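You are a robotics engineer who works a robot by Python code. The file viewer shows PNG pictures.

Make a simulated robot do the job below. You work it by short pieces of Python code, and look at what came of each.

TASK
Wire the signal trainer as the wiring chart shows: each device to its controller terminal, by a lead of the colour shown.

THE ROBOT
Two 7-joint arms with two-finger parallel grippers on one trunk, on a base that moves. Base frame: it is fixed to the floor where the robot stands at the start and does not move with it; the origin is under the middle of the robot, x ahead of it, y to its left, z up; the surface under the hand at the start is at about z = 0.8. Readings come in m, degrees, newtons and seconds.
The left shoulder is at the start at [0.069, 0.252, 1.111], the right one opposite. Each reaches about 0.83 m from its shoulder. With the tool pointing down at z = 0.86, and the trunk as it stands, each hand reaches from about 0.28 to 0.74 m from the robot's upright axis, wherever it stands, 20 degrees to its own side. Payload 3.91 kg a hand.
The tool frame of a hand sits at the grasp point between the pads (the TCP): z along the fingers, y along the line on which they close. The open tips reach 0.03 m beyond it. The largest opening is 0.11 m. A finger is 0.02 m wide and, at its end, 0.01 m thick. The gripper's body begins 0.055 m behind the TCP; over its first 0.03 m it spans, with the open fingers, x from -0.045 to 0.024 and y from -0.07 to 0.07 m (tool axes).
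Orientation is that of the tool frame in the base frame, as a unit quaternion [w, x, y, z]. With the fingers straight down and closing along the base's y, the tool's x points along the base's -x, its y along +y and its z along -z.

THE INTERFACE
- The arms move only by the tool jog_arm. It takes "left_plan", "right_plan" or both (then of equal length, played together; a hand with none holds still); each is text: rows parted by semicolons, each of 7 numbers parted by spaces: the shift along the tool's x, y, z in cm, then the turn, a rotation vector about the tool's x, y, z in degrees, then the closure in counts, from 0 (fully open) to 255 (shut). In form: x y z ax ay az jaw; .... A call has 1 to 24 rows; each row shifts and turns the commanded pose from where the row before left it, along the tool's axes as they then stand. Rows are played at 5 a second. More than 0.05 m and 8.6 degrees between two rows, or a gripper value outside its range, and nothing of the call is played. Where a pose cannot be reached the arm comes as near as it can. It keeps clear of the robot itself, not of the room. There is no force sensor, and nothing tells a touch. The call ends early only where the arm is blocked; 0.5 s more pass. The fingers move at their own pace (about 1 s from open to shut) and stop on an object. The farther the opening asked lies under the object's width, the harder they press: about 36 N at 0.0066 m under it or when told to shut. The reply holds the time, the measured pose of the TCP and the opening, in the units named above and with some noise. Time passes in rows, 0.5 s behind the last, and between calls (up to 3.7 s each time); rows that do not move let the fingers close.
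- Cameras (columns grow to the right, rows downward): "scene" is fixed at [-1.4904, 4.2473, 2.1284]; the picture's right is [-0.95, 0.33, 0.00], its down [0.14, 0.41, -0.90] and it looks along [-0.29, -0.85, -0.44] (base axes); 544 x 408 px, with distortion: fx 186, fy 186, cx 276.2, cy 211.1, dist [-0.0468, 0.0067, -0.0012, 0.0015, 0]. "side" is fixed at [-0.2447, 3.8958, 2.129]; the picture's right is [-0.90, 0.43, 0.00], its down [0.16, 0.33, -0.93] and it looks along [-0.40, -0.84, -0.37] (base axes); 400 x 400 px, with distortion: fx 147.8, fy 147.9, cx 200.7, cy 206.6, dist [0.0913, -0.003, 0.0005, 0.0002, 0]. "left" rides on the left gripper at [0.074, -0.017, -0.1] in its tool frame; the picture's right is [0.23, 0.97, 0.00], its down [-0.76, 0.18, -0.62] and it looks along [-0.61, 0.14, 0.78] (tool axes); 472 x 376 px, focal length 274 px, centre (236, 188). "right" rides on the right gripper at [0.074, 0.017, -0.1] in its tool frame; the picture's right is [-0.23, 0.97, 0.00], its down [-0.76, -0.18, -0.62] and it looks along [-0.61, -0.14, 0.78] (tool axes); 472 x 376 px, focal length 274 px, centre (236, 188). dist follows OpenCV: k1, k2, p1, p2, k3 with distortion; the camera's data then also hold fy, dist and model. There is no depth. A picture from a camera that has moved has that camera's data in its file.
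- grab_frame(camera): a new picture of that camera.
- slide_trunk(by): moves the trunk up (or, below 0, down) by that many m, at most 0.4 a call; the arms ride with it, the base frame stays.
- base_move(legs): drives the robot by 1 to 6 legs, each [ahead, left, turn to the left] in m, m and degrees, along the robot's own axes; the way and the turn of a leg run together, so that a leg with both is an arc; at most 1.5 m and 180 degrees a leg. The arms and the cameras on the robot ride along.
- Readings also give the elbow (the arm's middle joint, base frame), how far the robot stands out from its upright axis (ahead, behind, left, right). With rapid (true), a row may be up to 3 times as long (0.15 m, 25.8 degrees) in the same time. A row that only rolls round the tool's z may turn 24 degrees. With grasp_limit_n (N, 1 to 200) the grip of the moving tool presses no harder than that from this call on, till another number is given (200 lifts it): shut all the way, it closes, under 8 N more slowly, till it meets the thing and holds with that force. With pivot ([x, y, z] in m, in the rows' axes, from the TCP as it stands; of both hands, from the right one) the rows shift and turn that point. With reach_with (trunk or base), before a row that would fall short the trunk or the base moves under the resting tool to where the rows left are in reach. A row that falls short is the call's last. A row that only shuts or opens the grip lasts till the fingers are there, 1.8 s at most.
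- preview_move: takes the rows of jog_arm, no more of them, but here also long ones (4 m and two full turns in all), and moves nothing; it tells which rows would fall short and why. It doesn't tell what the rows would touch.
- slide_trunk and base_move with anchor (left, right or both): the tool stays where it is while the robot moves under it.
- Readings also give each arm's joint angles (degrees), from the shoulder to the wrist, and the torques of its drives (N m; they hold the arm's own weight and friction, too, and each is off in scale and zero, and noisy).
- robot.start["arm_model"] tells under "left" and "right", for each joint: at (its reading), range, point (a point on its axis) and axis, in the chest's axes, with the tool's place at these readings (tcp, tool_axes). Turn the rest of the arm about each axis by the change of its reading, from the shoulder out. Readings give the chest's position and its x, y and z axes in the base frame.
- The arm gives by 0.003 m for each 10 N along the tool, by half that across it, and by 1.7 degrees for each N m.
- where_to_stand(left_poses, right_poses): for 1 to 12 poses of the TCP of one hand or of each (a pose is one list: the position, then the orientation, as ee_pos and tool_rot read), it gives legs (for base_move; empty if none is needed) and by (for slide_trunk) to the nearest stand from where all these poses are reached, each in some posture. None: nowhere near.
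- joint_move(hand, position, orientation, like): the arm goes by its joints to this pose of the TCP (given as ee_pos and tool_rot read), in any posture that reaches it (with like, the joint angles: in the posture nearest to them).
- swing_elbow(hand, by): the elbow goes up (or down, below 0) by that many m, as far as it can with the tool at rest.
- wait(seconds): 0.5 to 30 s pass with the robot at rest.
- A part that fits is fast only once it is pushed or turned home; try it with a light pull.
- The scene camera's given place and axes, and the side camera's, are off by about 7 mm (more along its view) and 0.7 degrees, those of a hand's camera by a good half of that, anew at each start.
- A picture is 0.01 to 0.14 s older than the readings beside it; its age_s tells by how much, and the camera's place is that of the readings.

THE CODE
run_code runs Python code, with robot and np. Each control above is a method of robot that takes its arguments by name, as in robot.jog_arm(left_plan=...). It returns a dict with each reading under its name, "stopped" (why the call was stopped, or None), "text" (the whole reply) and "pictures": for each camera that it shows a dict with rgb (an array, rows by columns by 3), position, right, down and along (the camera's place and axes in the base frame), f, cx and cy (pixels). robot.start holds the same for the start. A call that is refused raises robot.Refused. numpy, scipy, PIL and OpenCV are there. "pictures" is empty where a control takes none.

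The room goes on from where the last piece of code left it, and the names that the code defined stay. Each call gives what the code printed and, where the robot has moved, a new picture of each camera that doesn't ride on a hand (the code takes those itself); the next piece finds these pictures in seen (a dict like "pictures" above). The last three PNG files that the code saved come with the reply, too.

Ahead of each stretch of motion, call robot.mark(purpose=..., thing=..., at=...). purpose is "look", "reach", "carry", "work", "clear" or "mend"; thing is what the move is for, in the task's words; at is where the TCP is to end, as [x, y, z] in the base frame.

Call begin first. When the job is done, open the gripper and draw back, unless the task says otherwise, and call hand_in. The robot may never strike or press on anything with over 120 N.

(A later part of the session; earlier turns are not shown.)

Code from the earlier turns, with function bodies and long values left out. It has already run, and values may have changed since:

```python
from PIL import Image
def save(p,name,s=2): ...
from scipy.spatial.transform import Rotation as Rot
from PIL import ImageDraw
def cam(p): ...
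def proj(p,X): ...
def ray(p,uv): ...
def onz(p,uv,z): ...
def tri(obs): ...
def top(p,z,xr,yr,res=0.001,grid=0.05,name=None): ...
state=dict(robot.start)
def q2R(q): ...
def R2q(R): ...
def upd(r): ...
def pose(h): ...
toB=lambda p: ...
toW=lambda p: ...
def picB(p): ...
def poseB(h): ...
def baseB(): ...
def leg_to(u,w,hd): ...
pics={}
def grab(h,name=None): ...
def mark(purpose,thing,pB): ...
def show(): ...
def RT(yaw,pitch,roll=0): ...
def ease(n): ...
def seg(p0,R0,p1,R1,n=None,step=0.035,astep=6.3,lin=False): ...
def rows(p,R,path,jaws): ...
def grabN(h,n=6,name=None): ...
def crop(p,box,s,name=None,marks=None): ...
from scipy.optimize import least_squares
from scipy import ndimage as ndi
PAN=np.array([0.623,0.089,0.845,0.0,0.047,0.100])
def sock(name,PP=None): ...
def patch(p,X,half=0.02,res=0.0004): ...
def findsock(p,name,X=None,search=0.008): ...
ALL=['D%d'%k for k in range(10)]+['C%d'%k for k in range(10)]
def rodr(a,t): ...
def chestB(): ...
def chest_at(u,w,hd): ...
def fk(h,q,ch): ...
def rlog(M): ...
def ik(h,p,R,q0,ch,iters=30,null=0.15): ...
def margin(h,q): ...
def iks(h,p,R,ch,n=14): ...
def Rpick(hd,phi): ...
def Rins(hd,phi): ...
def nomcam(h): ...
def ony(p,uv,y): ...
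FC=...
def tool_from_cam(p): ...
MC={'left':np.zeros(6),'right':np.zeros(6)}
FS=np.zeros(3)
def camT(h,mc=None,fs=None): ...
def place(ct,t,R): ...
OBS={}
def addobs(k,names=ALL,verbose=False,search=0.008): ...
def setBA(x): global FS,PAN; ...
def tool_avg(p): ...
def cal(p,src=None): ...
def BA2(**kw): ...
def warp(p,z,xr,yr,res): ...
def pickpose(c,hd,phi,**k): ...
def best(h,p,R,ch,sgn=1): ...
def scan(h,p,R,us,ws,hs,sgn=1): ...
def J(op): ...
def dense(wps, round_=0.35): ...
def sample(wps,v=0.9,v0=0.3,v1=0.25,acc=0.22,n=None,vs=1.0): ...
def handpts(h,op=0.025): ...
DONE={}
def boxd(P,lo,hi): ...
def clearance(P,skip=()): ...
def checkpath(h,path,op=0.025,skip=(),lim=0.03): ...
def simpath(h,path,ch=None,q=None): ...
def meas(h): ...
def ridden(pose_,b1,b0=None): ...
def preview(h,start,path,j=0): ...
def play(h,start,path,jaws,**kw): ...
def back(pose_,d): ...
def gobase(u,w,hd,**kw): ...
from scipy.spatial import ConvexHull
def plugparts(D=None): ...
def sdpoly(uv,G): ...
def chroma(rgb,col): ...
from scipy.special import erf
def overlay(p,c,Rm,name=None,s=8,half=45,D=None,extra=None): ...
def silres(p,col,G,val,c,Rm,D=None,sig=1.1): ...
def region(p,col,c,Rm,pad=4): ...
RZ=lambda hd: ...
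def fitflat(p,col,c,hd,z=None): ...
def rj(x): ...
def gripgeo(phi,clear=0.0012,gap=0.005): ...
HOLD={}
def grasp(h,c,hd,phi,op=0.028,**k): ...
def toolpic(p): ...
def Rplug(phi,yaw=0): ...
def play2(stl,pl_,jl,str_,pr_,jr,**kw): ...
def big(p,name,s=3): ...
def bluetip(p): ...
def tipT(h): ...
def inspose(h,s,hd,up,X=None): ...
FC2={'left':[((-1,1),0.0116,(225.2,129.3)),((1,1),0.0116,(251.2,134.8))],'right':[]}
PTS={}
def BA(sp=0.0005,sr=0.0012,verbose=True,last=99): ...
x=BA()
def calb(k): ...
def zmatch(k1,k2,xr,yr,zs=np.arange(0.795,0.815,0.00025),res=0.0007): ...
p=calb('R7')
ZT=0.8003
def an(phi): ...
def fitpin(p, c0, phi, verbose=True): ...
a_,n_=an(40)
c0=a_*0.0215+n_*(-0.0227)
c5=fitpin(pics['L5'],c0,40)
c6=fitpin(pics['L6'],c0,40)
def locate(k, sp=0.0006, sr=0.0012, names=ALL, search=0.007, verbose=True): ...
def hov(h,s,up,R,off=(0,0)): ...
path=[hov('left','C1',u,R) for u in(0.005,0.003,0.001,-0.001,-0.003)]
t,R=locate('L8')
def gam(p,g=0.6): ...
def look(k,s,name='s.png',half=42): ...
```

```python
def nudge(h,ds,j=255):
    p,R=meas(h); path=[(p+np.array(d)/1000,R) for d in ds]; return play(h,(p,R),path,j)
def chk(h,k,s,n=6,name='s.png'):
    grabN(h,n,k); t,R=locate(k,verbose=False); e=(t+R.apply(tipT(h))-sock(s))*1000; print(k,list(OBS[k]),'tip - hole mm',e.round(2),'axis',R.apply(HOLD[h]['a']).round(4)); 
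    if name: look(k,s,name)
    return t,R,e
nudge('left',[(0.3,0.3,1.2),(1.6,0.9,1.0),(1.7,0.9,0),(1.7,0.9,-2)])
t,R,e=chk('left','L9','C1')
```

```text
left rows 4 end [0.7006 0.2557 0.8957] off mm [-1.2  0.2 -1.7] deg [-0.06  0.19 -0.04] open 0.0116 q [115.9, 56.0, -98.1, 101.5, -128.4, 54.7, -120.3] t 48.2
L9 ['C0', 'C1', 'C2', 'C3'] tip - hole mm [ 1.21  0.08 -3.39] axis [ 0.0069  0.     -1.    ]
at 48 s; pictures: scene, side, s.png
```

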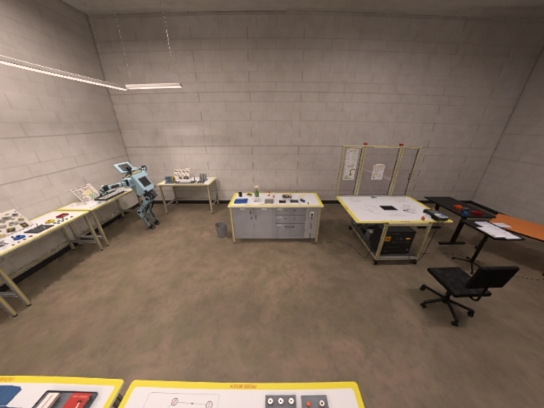

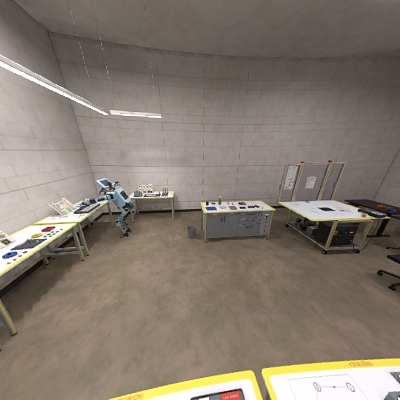

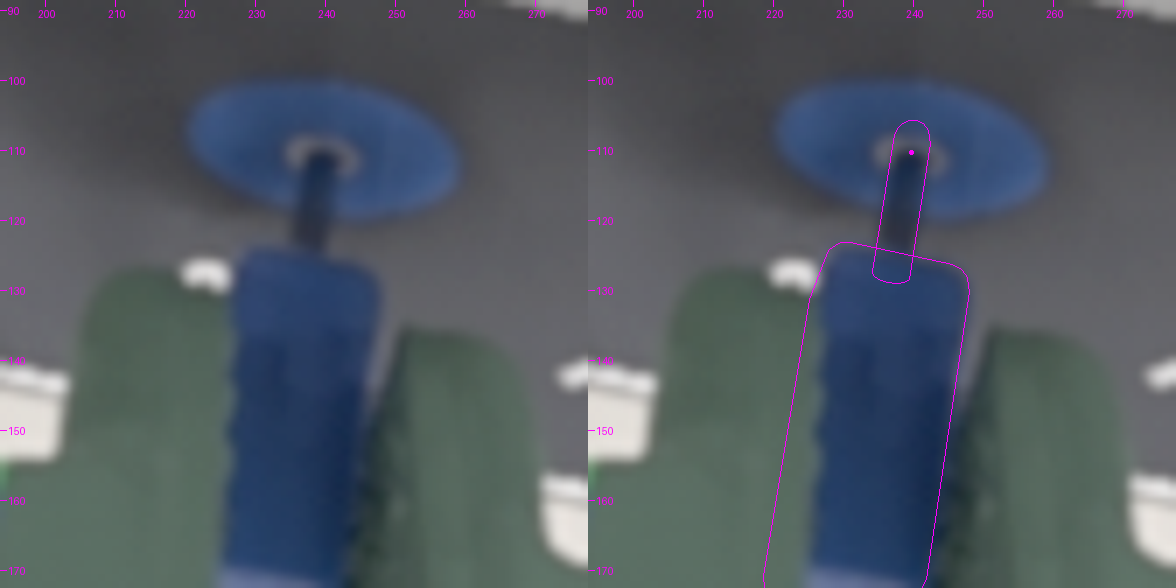

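```python
nudge('left',[(0,0,-3),(0,0,-6.5),(0,0,-10),(0,0,-12.5)])
t,R,e=chk('left','L10','C1')
```

```text
left rows 4 end [0.7011 0.256  0.8865] off mm [0.5 0.4 3.3] deg [ 0.02 -0.39 -0.05] open 0.0116 q [114.7, 55.9, -98.2, 101.3, -130.1, 53.7, -119.3] t 49.3
L10 ['C0', 'C2', 'C3'] tip - hole mm [  1.33   0.08 -12.88] axis [ 0.0135 -0.     -0.9999]
at 49 s; pictures: scene, side, s.png
```

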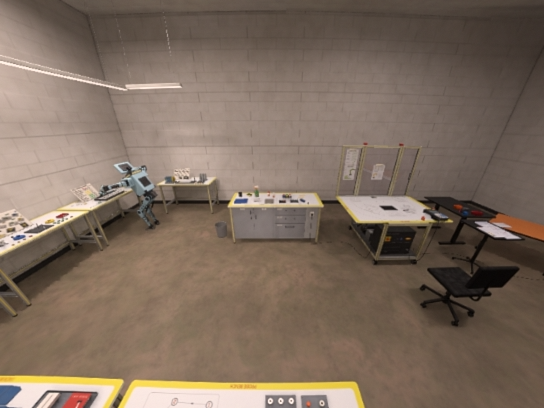

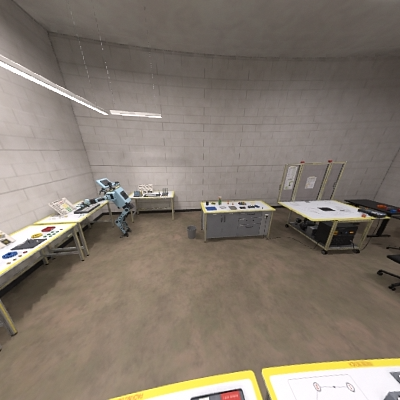

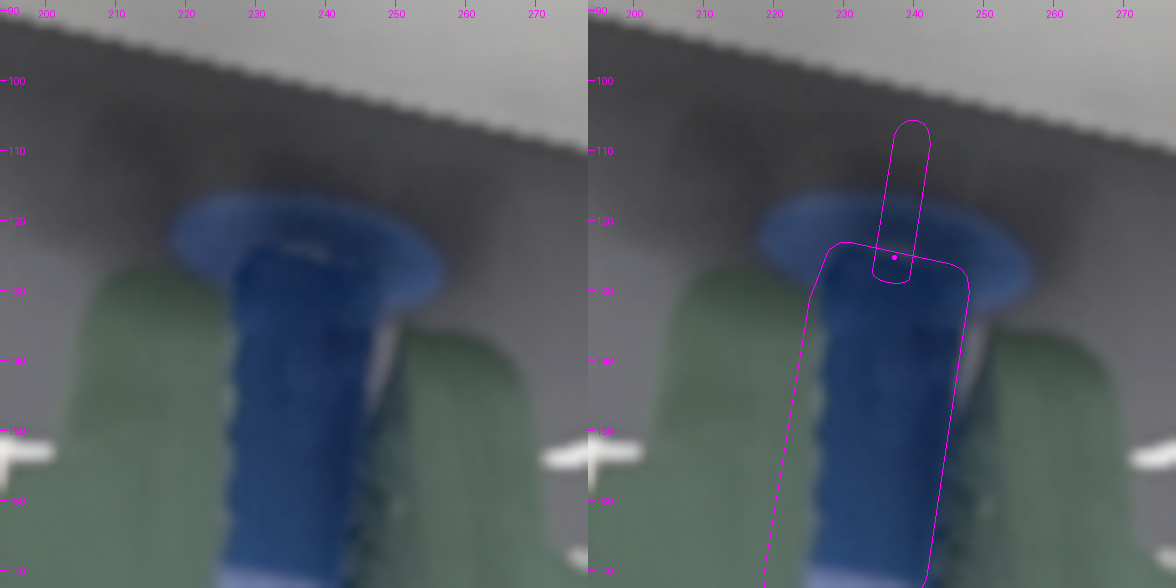

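```python
nudge('left',[(0,0,-2),(0,0,-4)])
t,R,e=chk('left','L11','C1')
for k in('L7','L8','L9','L10','L11'): print(k,pics[k]['ba'][0],np.degrees((pics[k]['ba'][1]*pics['L7']['ba'][1].inv()).as_rotvec()))
print(state['left_joint torques'])
```

```text
left rows 2 end [0.7008 0.2558 0.8858] off mm [-0.3 -0.2  3.3] deg [ 0.08 -0.16  0.06] open 0.0116 q [114.4, 55.8, -98.2, 101.1, -130.5, 53.5, -119.2] t 49.8
L11 ['C0', 'C2', 'C3'] tip - hole mm [  1.36   0.07 -14.13] axis [ 0.0163  0.0007 -0.9999]
L7 [0.7032 0.2568 0.9082] [0. 0. 0.]
L8 [0.6999 0.2546 0.8989] [-0.0218 -0.3762 -0.0532]
L9 [0.7009 0.2555 0.8968] [-0.0297 -0.2027 -0.1116]
L10 [0.7007 0.2556 0.8872] [-0.03   -0.5814 -0.1622]
L11 [0.7006 0.2555 0.8859] [ 0.0127 -0.741  -0.1015]
[11.4, 1.1, 2.28, 0.54, 1.21, 0.0, -0.17]
at 50 s; pictures: scene, side, s.png
```

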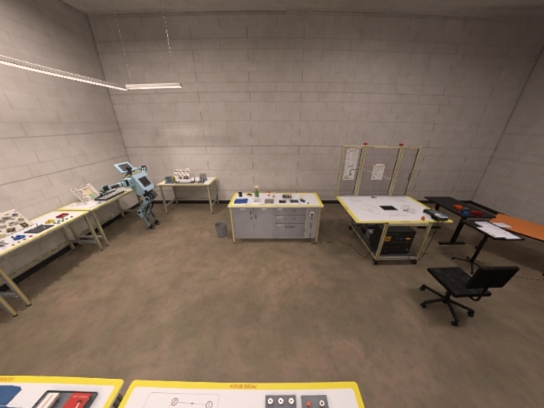

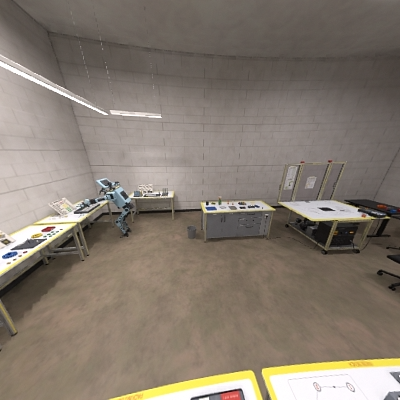

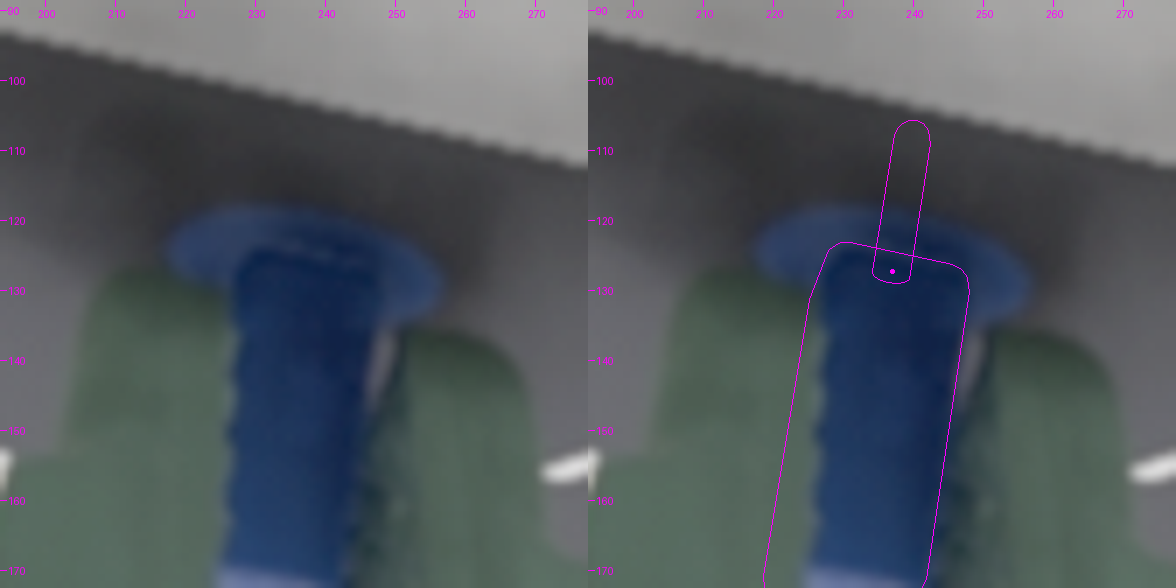

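```python
nudge('left',[(0,0,-2.5)])
t,R,e=chk('left','L12','C1'); print(state['left_joint torques'])
```

```text
left rows 1 end [0.701  0.2556 0.8859] off mm [ 0.3 -0.3  2.6] deg [-0.04 -0.06 -0.06] open 0.0116 q [114.3, 55.8, -98.2, 101.0, -130.6, 53.4, -119.1] t 50.2
L12 ['C0', 'C2', 'C3'] tip - hole mm [  1.39   0.09 -14.14] axis [ 0.0173  0.0006 -0.9998]
[9.63, 0.25, 1.56, -0.18, 1.18, -0.06, -0.15]
at 50 s; pictures: scene, side, s.png
```

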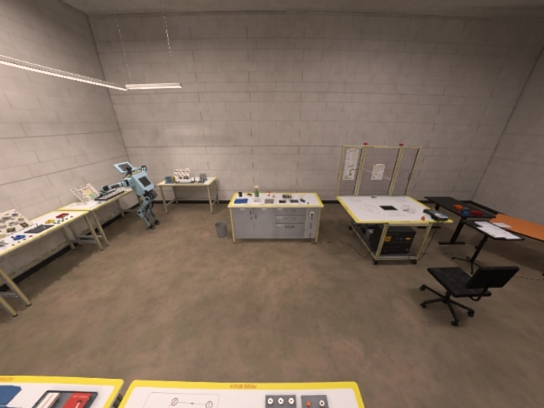

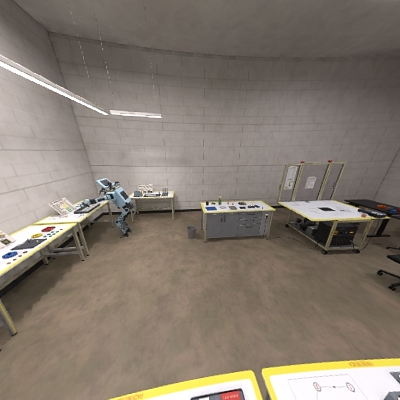

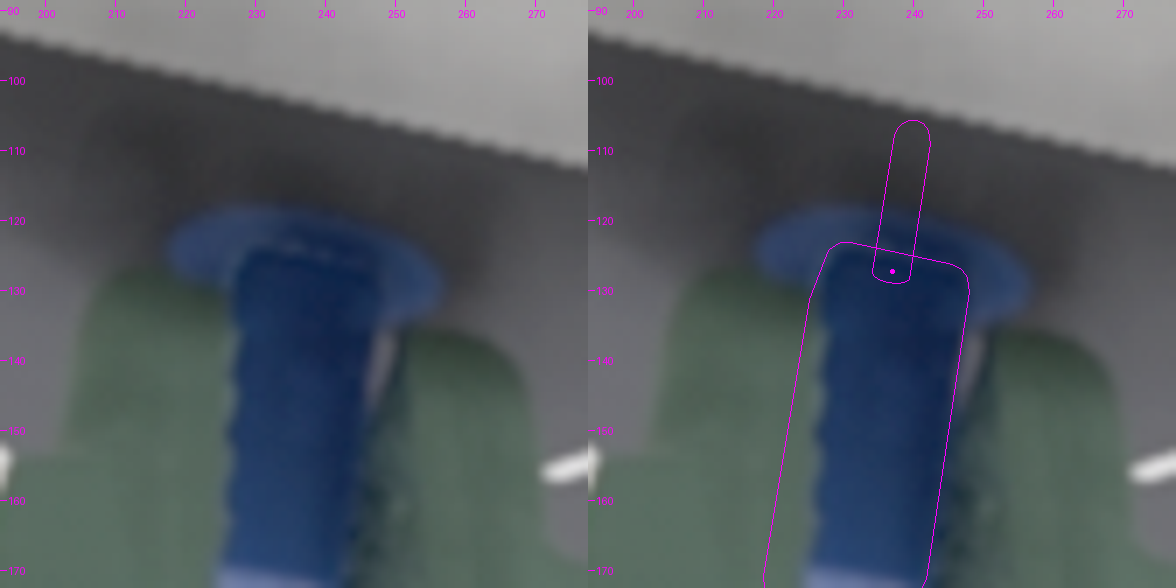

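```python
DONE['C1']='blue'
def prepose(c,hd,phi,d=0.055,up=0.005):
    P=back(pickpose(c,hd,phi),d); return P[0]+[0,0,up],P[1]
def release_rows(h,over,op=0.028):
    # commanded pose is 'over' below the seated one: ease off, open, draw back along the fingers
    t,R=meas(h); st=(t-[0,0,over],R); e=(t-[0,0,0.0005],R); b=back(e,0.045); b=(b[0]+[0,0,0.012],R)
    return st,[e,e],[255,J(op)],e,b
c2,hd2,_=fitflat(calb('R7'),'blue',(0.72,-0.003),-104,PAN[2]+0.006); print(c2,hd2,_)
st,pre,pj,e,b=release_rows('left',0.0099)
PG=prepose(c2,-103,40)
path,_=sample([e,b,(np.array([0.68,0.17,1.0]),b[1]*Rot.from_rotvec((b[1].inv()*PG[1]).as_rotvec()*0.45)),(PG[0]+[0,0.01,0.05],PG[1]),PG],v0=0.2)
print(len(path),checkpath('left',path[2:],0.028),simpath('left',path)[1]); pv=preview('left',e,path); print(pv); assert pv.startswith('every')
mark('clear','blue lead, first plug',b[0])
play('left',st,pre,pj)
mark('reach','blue lead, second plug',pickpose(c2,-103,40)[0])
play('left',e,path,J(0.028))
a=grabN('left',8,'L13'); b=grabN('right',4,'R13'); big(a,'l.png',2); big(b,'r.png',3)
```

```text
[ 0.7176 -0.0055  0.856 ] -85.7269352969346 0.15628120629144365
20 finger-plugs 26mm@0 err 0.000 margin 27 jump 7 elbowz 1.07 q [110, 14, -79, 29, -51, 87, -92]
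every row is in reach
left rows 2 end [0.7018 0.2555 0.8855] off mm [ 0.7 -0.1  0.2] deg [0.02 0.91 0.05] open 0.0276 q [114.6, 55.5, -98.1, 100.7, -129.3, 54.0, -120.0] t 51.0
left rows 20 end [0.7324 0.0557 0.9186] off mm [0.8 0.6 0.5] deg [-0.01  0.79 -0.1 ] open 0.0276 q [108.9, 13.4, -75.7, 28.0, -54.9, 88.2, -91.4] t 55.5
at 55 s; pictures: scene, side, l.png, r.png
```

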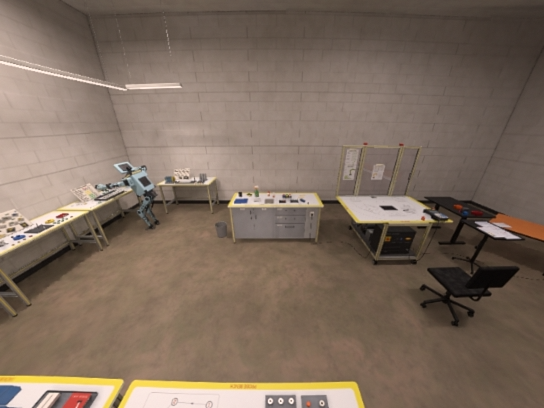

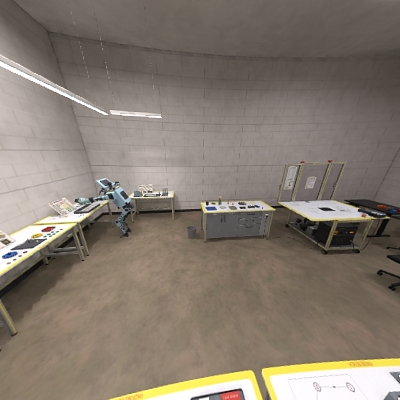

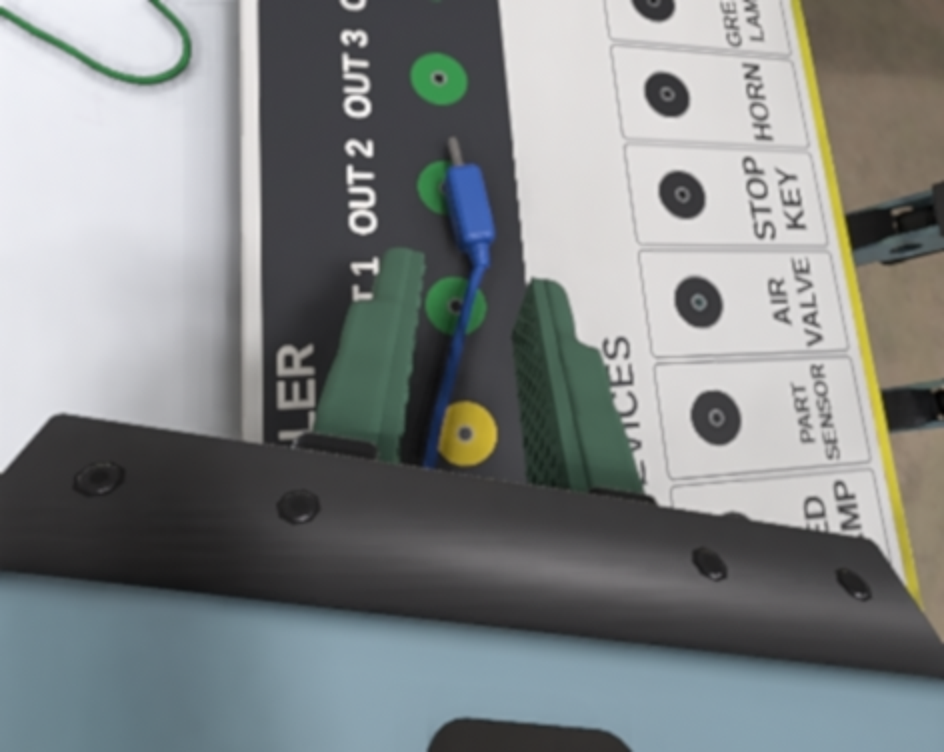

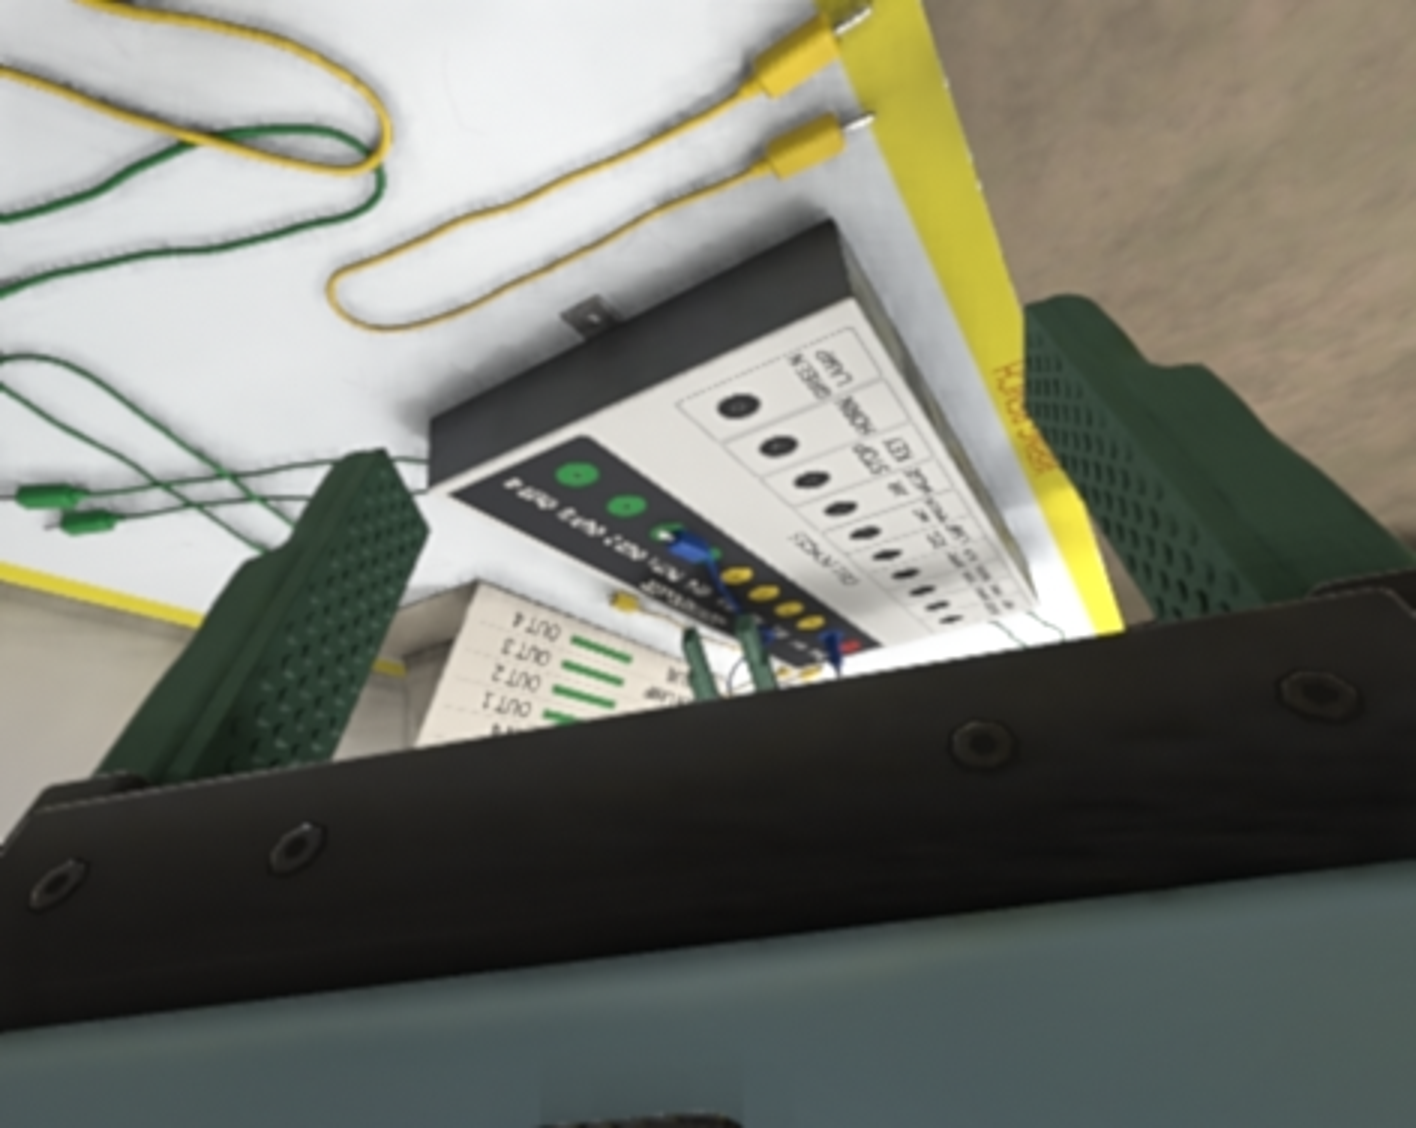

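```python
locate('L13'); OBS['L13'].pop('C7',None)
for k in('L8','L9','L11','L12'): OBS.pop(k,None)
OBS['L10'].pop('C1',None)
x=BA(last=3); setBA(x)
p=calb('L13'); c2,hd2,e_=fitflat(p,'blue',(0.717,-0.005),-85,PAN[2]+0.006); print(c2,hd2,e_)
overlay(p,c2,RZ(hd2),'s.png',s=8,half=45)
c1,_,_=fitflat(calb('L4'),'blue',(0.619,-0.319),-129); print(c1)
overlay(calb('L4'),c1,RZ(-129),'l.png',s=8,half=45)
```

```text
L13 ['D5', 'D6', 'D7', 'D8', 'C5', 'C6', 'C8'] corr [ 0.05 -0.53 -1.1  -0.16 -0.05 -1.38] px [-0.02 -0.06 -0.02  0.03  0.04  0.03  0.03 -0.02 -0.11 -0.06  0.01  0.02  0.08  0.05]
cost 30.538882547843453
L [ 2.2153 -0.7265 -3.2423 -3.1685 -1.8071 -3.1401] +- [0.2969 0.1976 0.4472 0.8534 1.0738 0.8867]
R [-3.6402  0.4218  0.7265 -5.0873 -1.3994  3.2027] +- [0.3204 0.2386 0.4952 1.0552 1.1036 1.0412]
PAN [622.2168  91.5944 850.0488  -3.6347  47.0016  99.9999] +- [0.3042 0.2317 0.3886 0.8196 0.0095 0.0099]
finger [ 9.6221 29.9424 56.217 ] [ 0.0001 -0.0403  0.0007] bench 0.8 0.02
left [ 0.1 -0.6 -0.   0.1 -0.2 -0.2 -0.   0.5  0.4  0.2 -0.1  0.1]
right [-0.3  0.   0.   0.3  0.2  0.4 -0.2 -1.3]
R6 3 rms 0.07 [-0.  -0.2 -0.3 -0.8  0.3  0.2]
L10 3 rms 0.04 [-0.4 -0.2  0.6 -0.2  0.  -0.5]
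L13 7 rms 0.04 [ 0.2 -0.4 -1.  -0.1 -0.  -1. ]
[ 0.7148 -0.0157  0.856 ] -81.26155561118216 0.11299251074453215
[ 0.6184 -0.3196  0.8063]
at 55 s; pictures: s.png, l.png
```

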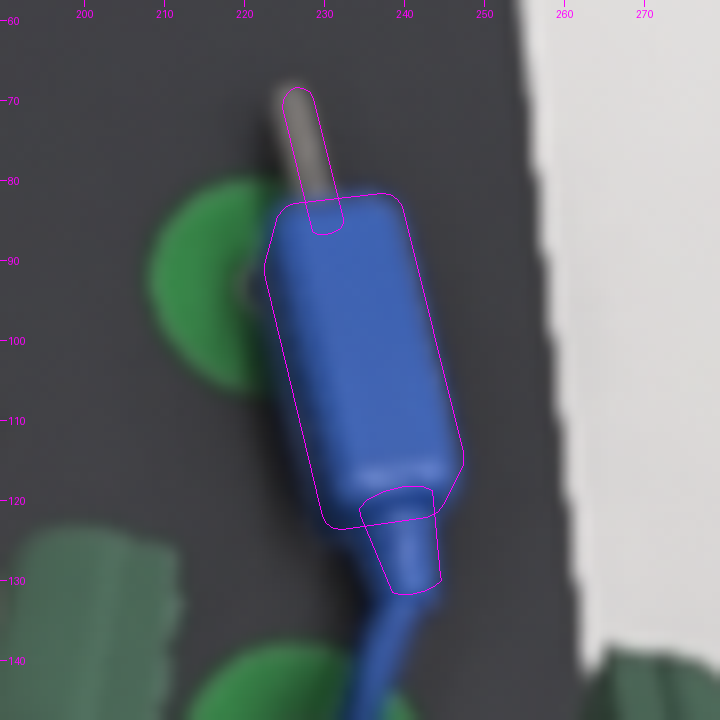

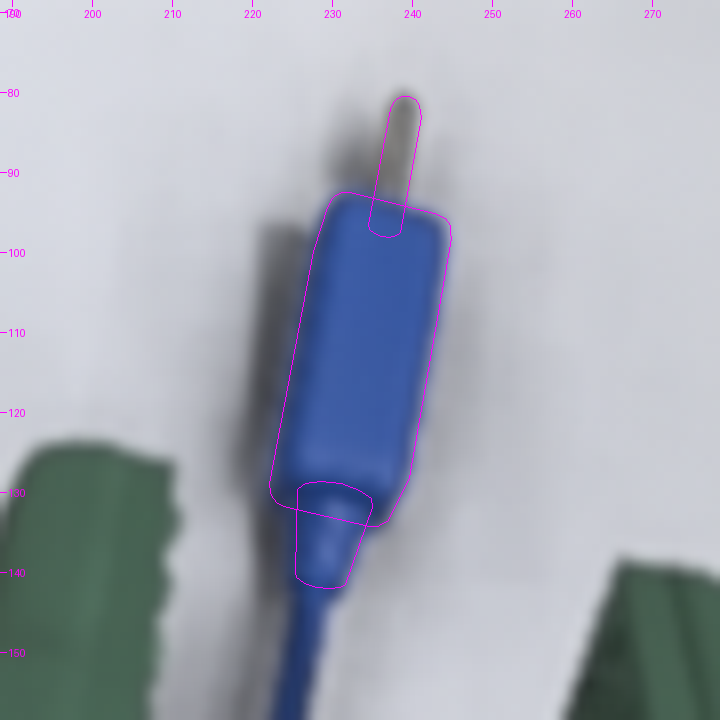

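```python
CMD={}
_play=play
def play(h,start,path,jaws,**kw):
    r=_play(h,start,path,jaws,**kw); CMD[h]=path[-1]; return r
def grasp(h,c,hd,phi,k,st=None,op=0.028,clear=0.0005,gap=0.005,thing=None):
    st=meas(h) if st is None else st; G=pickpose(c,hd,phi,clear=clear,gap=gap); mid=back(G,0.02); mid=(mid[0]+[0,0,0.003],mid[1])
    path,_=sample([st,mid,G],v=0.5,v0=0.25,v1=0.07,acc=0.12); print(checkpath(h,path,op,lim=0.015))
    play(h,st,path+[G,G],[J(op)]*(len(path)+1)+[255])
    p=grabN(h,8,k); t,R=tool_avg(p); nom=gripgeo(phi,clear=clear,gap=gap)[0]; a,n=an(phi); c0=R.inv().apply(np.array(c)-t)
    print('by readings a %.2f n %.2f y %.2f; nominal a %.2f n %.2f'%(c0@a*1e3,c0@n*1e3,c0[1]*1e3,nom@a*1e3,nom@n*1e3))
    nn=min(0.5*(c0@n+nom@n),gripgeo(phi,clear=0)[0]@n); HOLD[h]=dict(phi=phi,a=a,n=n,c0=a*(c0@a)+n*nn)
    HOLD[h]['c0']=fitpin(p,HOLD[h]['c0'],phi); overlay(gam(toolpic(p),0.8),HOLD[h]['c0'],Rplug(phi),'s.png',s=6,half=55)
grasp('left',c2,hd2,40,'L14',st=pics['L13']['ba'])
t,R=locate('L14'); print('by sockets n',(R.inv().apply(c2-t))@an(40)[1]*1000)
```

```text
finger-panel 0mm@8
left rows 11 end [0.7115 0.0047 0.8777] off mm [-0.2  0.5  0.6] deg [-0.2  -0.01  0.02] open 0.012 q [103.2, 27.4, -82.2, 67.2, -61.9, 51.4, -58.4] t 58.1
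by readings a 20.55 n -21.74 y -0.13; nominal a 20.09 n -21.06
pin fit: shift [-0.42  0.18] rms 0.12 a 20.12 n -21.40 y 0.18
L14 ['D7', 'D8', 'D9', 'C8'] corr [ 0.07 -0.45  0.06  0.22  0.15  0.58] px [ 0.03  0.03  0.01 -0.12 -0.03  0.05 -0.    0.02]
by sockets n -21.799830590968458
at 58 s; pictures: scene, side, s.png
```

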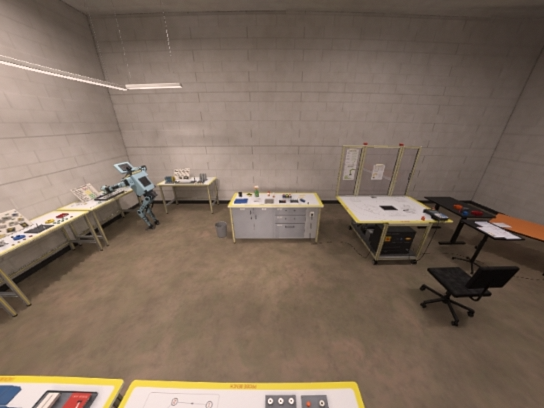

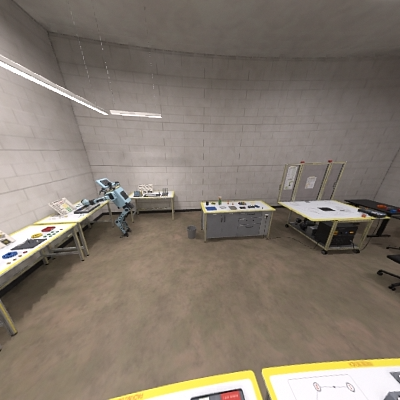

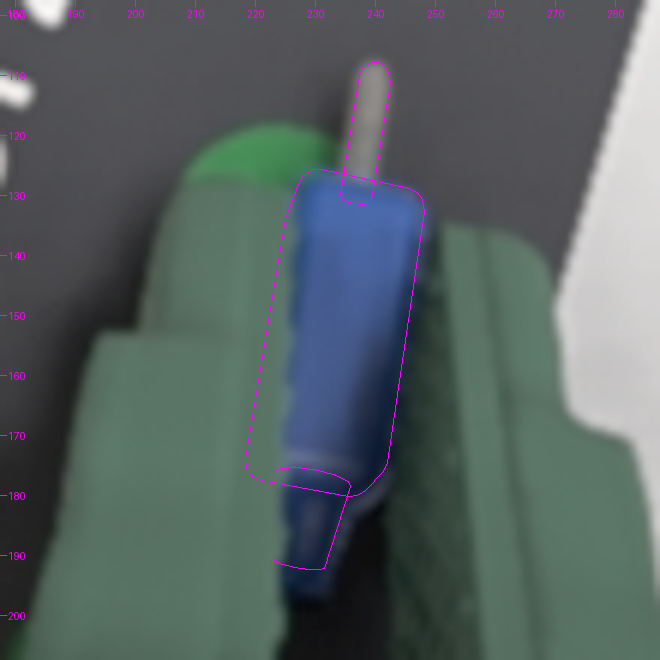

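```python
def mix(R0,R1,t): return R0*Rot.from_rotvec((R0.inv()*R1).as_rotvec()*t)
st=pics['L14']['ba']; HV=inspose('left','D1',-25,0.008)
wp=[st,(st[0]+[-0.01,0.015,0.08],st[1]),(np.array([0.51,0.19,1.19]),mix(st[1],HV[1],0.55),0.25),(np.array([0.52,0.22,1.0]),HV[1]),(HV[0]+[-0.01,-0.003,0.03],HV[1]),HV]
path,_=sample(wp,v=0.85,v1=0.1,acc=0.2); print(len(path),checkpath('left',path[1:],0.012),simpath('left',path)[1]); pv=preview('left',st,path,255); print(pv)
print('max span',max(np.linalg.norm(p-sock('C1')-[0,0,0.04]) for p,R in path))
assert pv.startswith('every')
mark('carry','blue lead to SUPPLY MINUS',HV[0])
play('left',st,path,255)
t,R,e=chk('left','L15','D1',8); big(pics['L15'],'l.png',2); big(grabN('right',3,'R15'),'r.png',2)
```

```text
27 finger-panel 27mm@25 err 0.000 margin 9 jump 7 elbowz 1.04 q [106, 74, -87, 118, -113, 47, -154]
every row is in reach
max span 0.34831052891892395
left rows 27 end [0.6029 0.2651 0.9073] off mm [-0.4  0.1  1.1] deg [0.15 0.3  0.48] open 0.012 q [108.4, 74.4, -88.6, 117.9, -113.2, 46.7, -153.6] t 64.5
L15 ['D0', 'D1', 'D2', 'D3', 'D4', 'C0'] tip - hole mm [-0.03  0.11  8.33] axis [-0.0047  0.0024 -1.    ]
at 64 s; pictures: scene, side, s.png, l.png, r.png
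```

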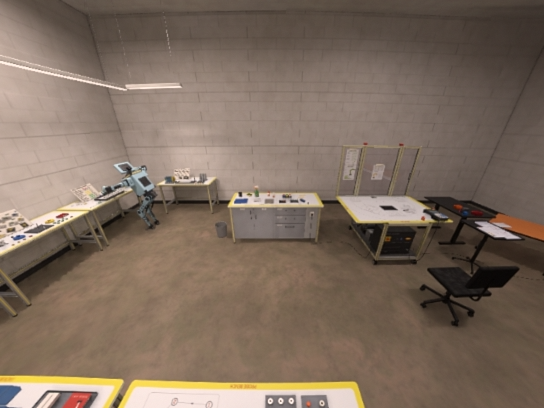

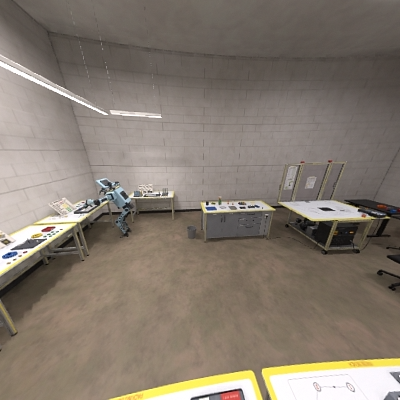

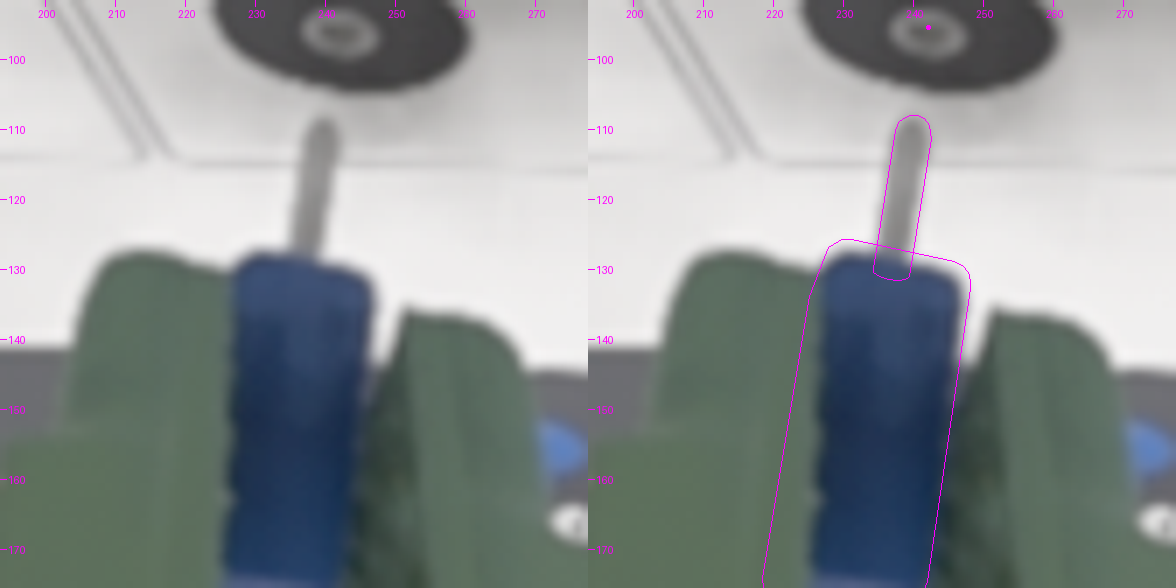

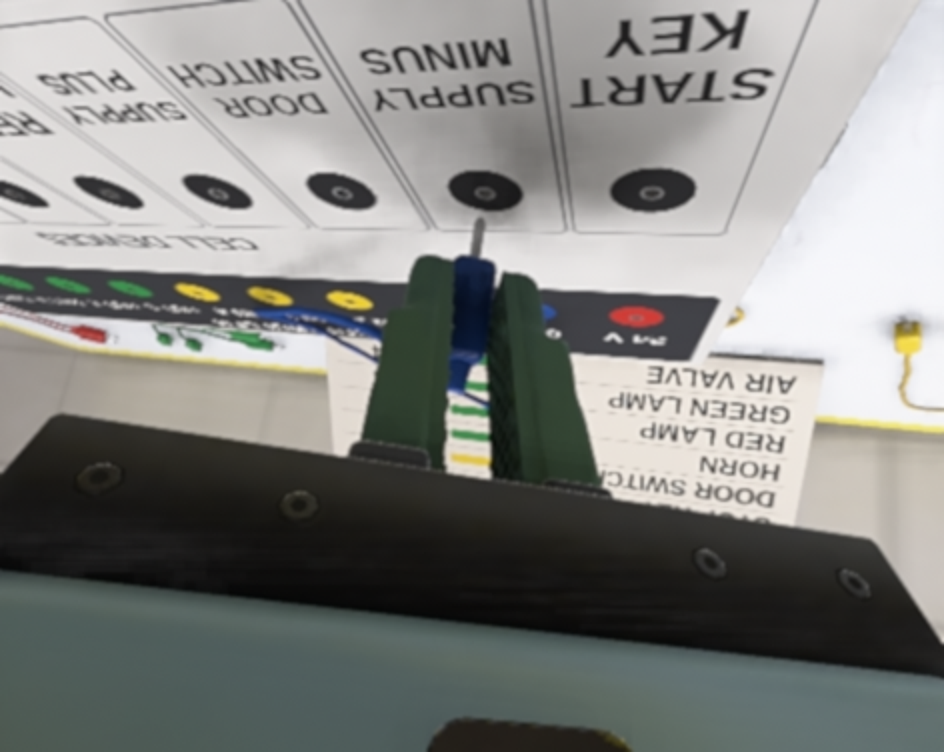

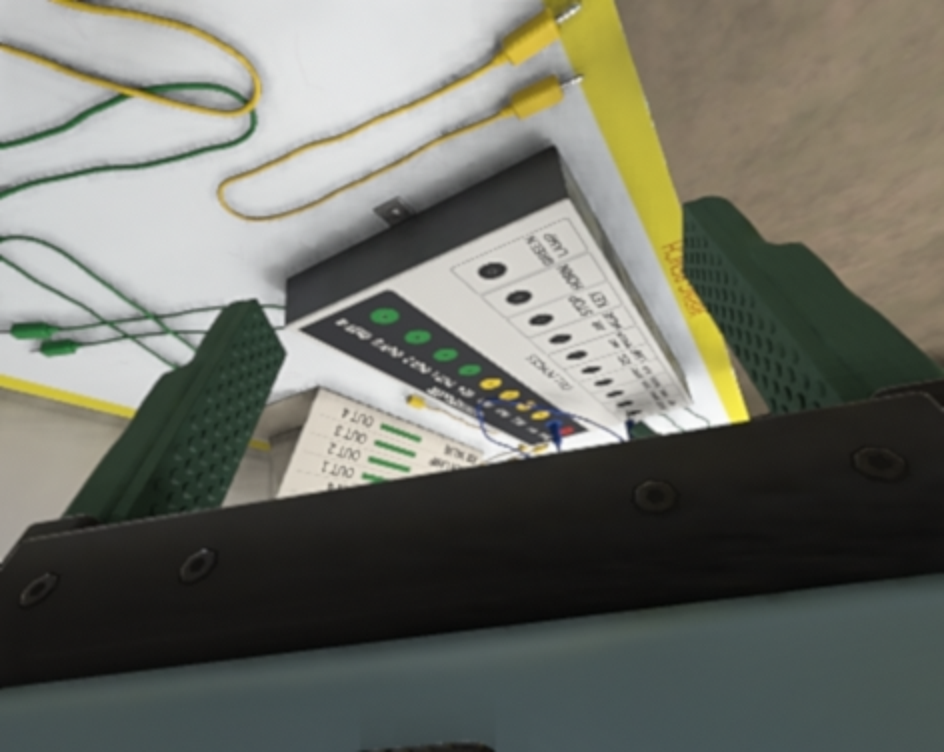

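```python
locate('L15')
def holes(k,names,name='s.png'):
    p=calb(k); ims=[]
    for s in names:
        im,U,W,ok=patch(p,sock(s),0.015,0.0001); im=Image.fromarray(np.clip(255*(np.clip(im,0,255)/255)**0.7,0,255).astype(np.uint8)); d=ImageDraw.Draw(im)
        d.ellipse([148,148,152,152],fill=(255,0,255)); r=103 if s[0]=='D' else 116; d.ellipse([150-r,150-r,150+r,150+r],outline=(255,0,255)); d.text((2,2),k+s,fill=(255,0,255)); ims.append(np.array(im))
    return np.hstack(ims)
Image.fromarray(np.vstack([holes('L15',['D0','D1','D2','D3']),holes('L7',['C0','C1','C2','C3']),holes('L13',['D5','D6','C5','C8'])])).save('s.png')
```

```text
L15 ['D0', 'D1', 'D2', 'D3', 'D4', 'C0'] corr [ 0.55 -0.25 -0.71 -0.18 -0.52 -0.3 ] px [-0.04 -0.03 -0.05 -0.06  0.23  0.02 -0.04  0.03 -0.02 -0.01 -0.06  0.06]
at 64 s; pictures: s.png
```

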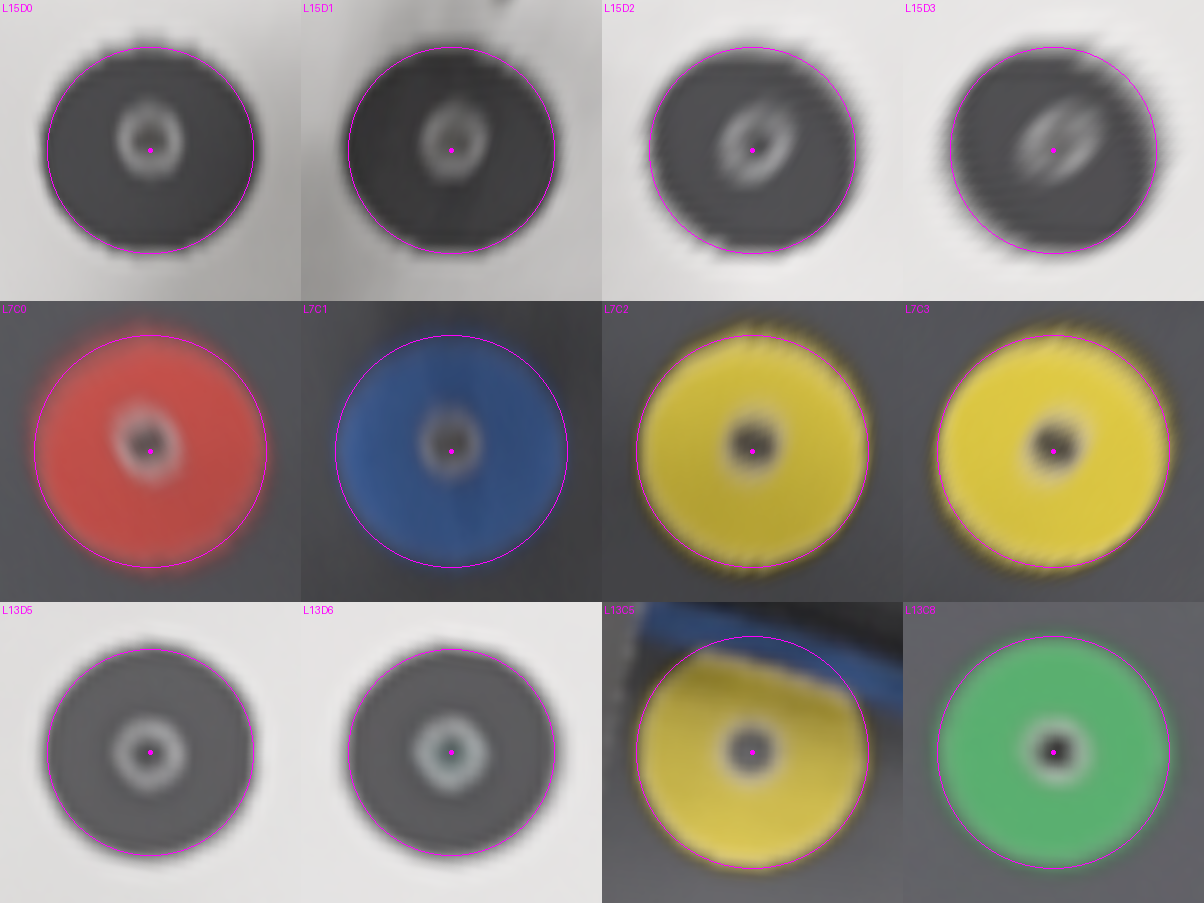

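```python
def enter(h,s,k0,k,off=(0,0)):
    t,R=pics[k0]['ba']; z0=(t+R.apply(tipT(h))-sock(s))[2]
    ups=[u for u in(0.012,0.005) if u<z0-0.002]+[0.002,-0.0005,-0.003,-0.005]
    play(h,(t,R),[hov(h,s,u,R,off) for u in ups],255)
    return chk(h,k,s,name='l.png')[2]
def cnudge(h,ds,j=255):
    p,R=CMD[h]; return play(h,(p,R),[(p+np.array(d)/1000,R) for d in ds],j)
def home(h,s,k,by=16.5,side=(0,0)):
    cnudge(h,[(side[0],side[1],-by*f) for f in(0.22,0.5,0.78,1)]); return chk(h,k,s,name='s.png')[2]
mark('work','blue lead into SUPPLY MINUS',hov('left','D1',-0.014,R)[0])
e=enter('left','D1','L15','L16')
if e[2]<-2.5: e=home('left','D1','L17')
```

```text
left rows 5 end [0.6037 0.2649 0.8946] off mm [0.2 0.2 1.3] deg [-0.07 -0.35  0.02] open 0.012 q [106.7, 74.3, -89.1, 117.6, -115.4, 44.9, -152.6] t 65.7
L16 ['D0', 'D1', 'D2', 'D3', 'D4'] tip - hole mm [ 0.47  0.1  -3.1 ] axis [ 0.0013  0.0012 -1.    ]
left rows 4 end [0.6027 0.2656 0.8839] off mm [-0.8  0.9  7.1] deg [-0.26 -0.85 -0.11] open 0.012 q [105.1, 74.1, -89.4, 117.1, -117.5, 43.0, -151.9] t 66.7
L17 ['D0', 'D2', 'D3'] tip - hole mm [  0.62   0.1  -13.11] axis [ 0.0103 -0.0021 -0.9999]
at 67 s; pictures: scene, side, l.png, s.png
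```

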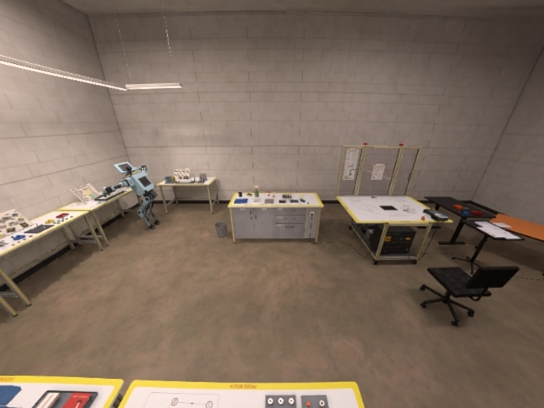

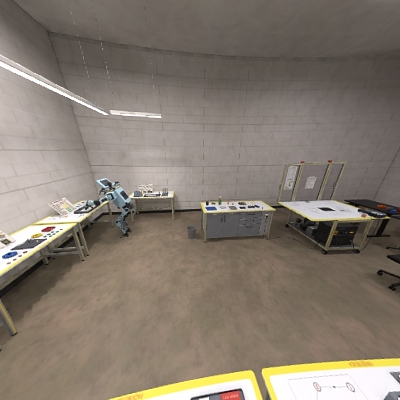

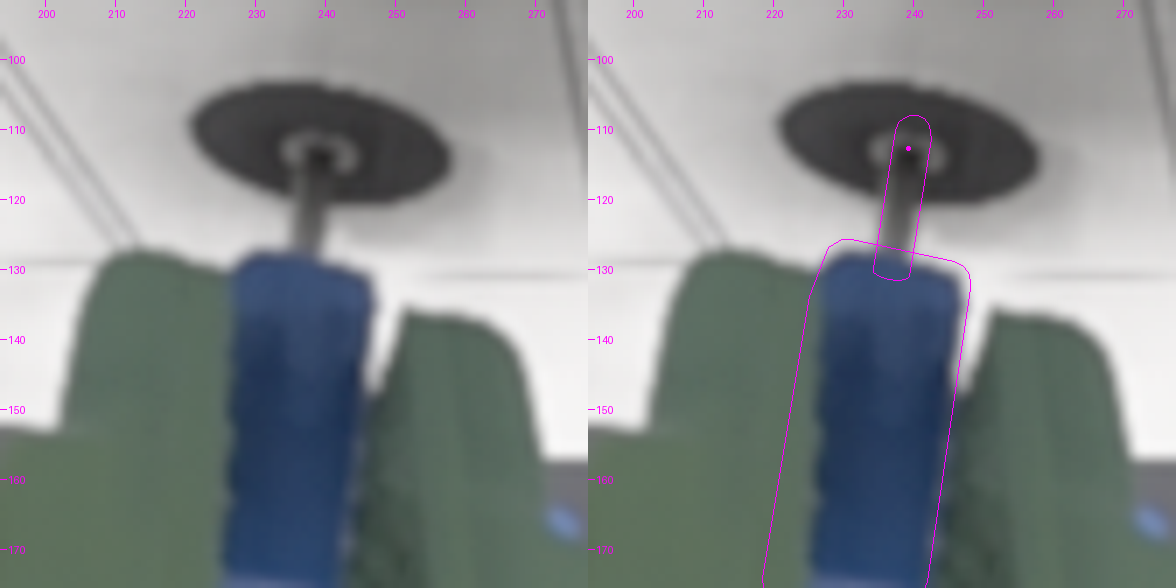

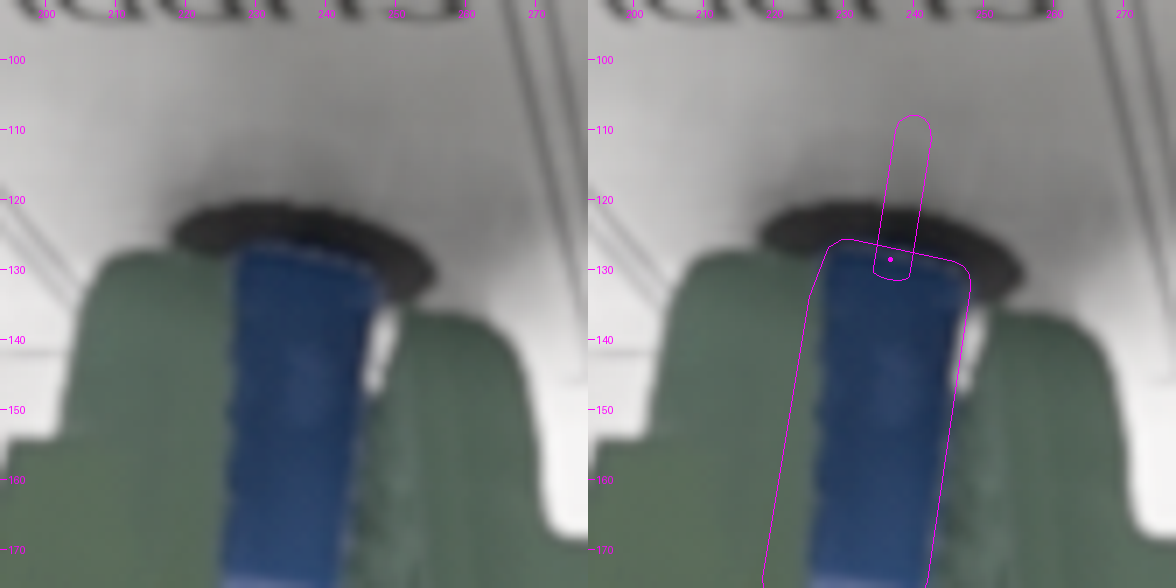

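```python
cnudge('left',[(0,0,-3)]); t,R,e=chk('left','L18','D1'); print(state['left_joint torques'])
```

```text
left rows 1 end [0.6024 0.2654 0.8842] off mm [-1.1  0.7 10.4] deg [-0.21 -1.18  0.06] open 0.012 q [104.9, 74.0, -89.3, 117.1, -118.0, 42.8, -151.5] t 67.2
L18 ['D0', 'D2', 'D3'] tip - hole mm [  0.54   0.09 -14.14] axis [ 0.0158 -0.001  -0.9999]
[4.36, 1.76, 0.2, 1.4, 1.26, 1.2, -0.19]
at 67 s; pictures: scene, side, s.png
```

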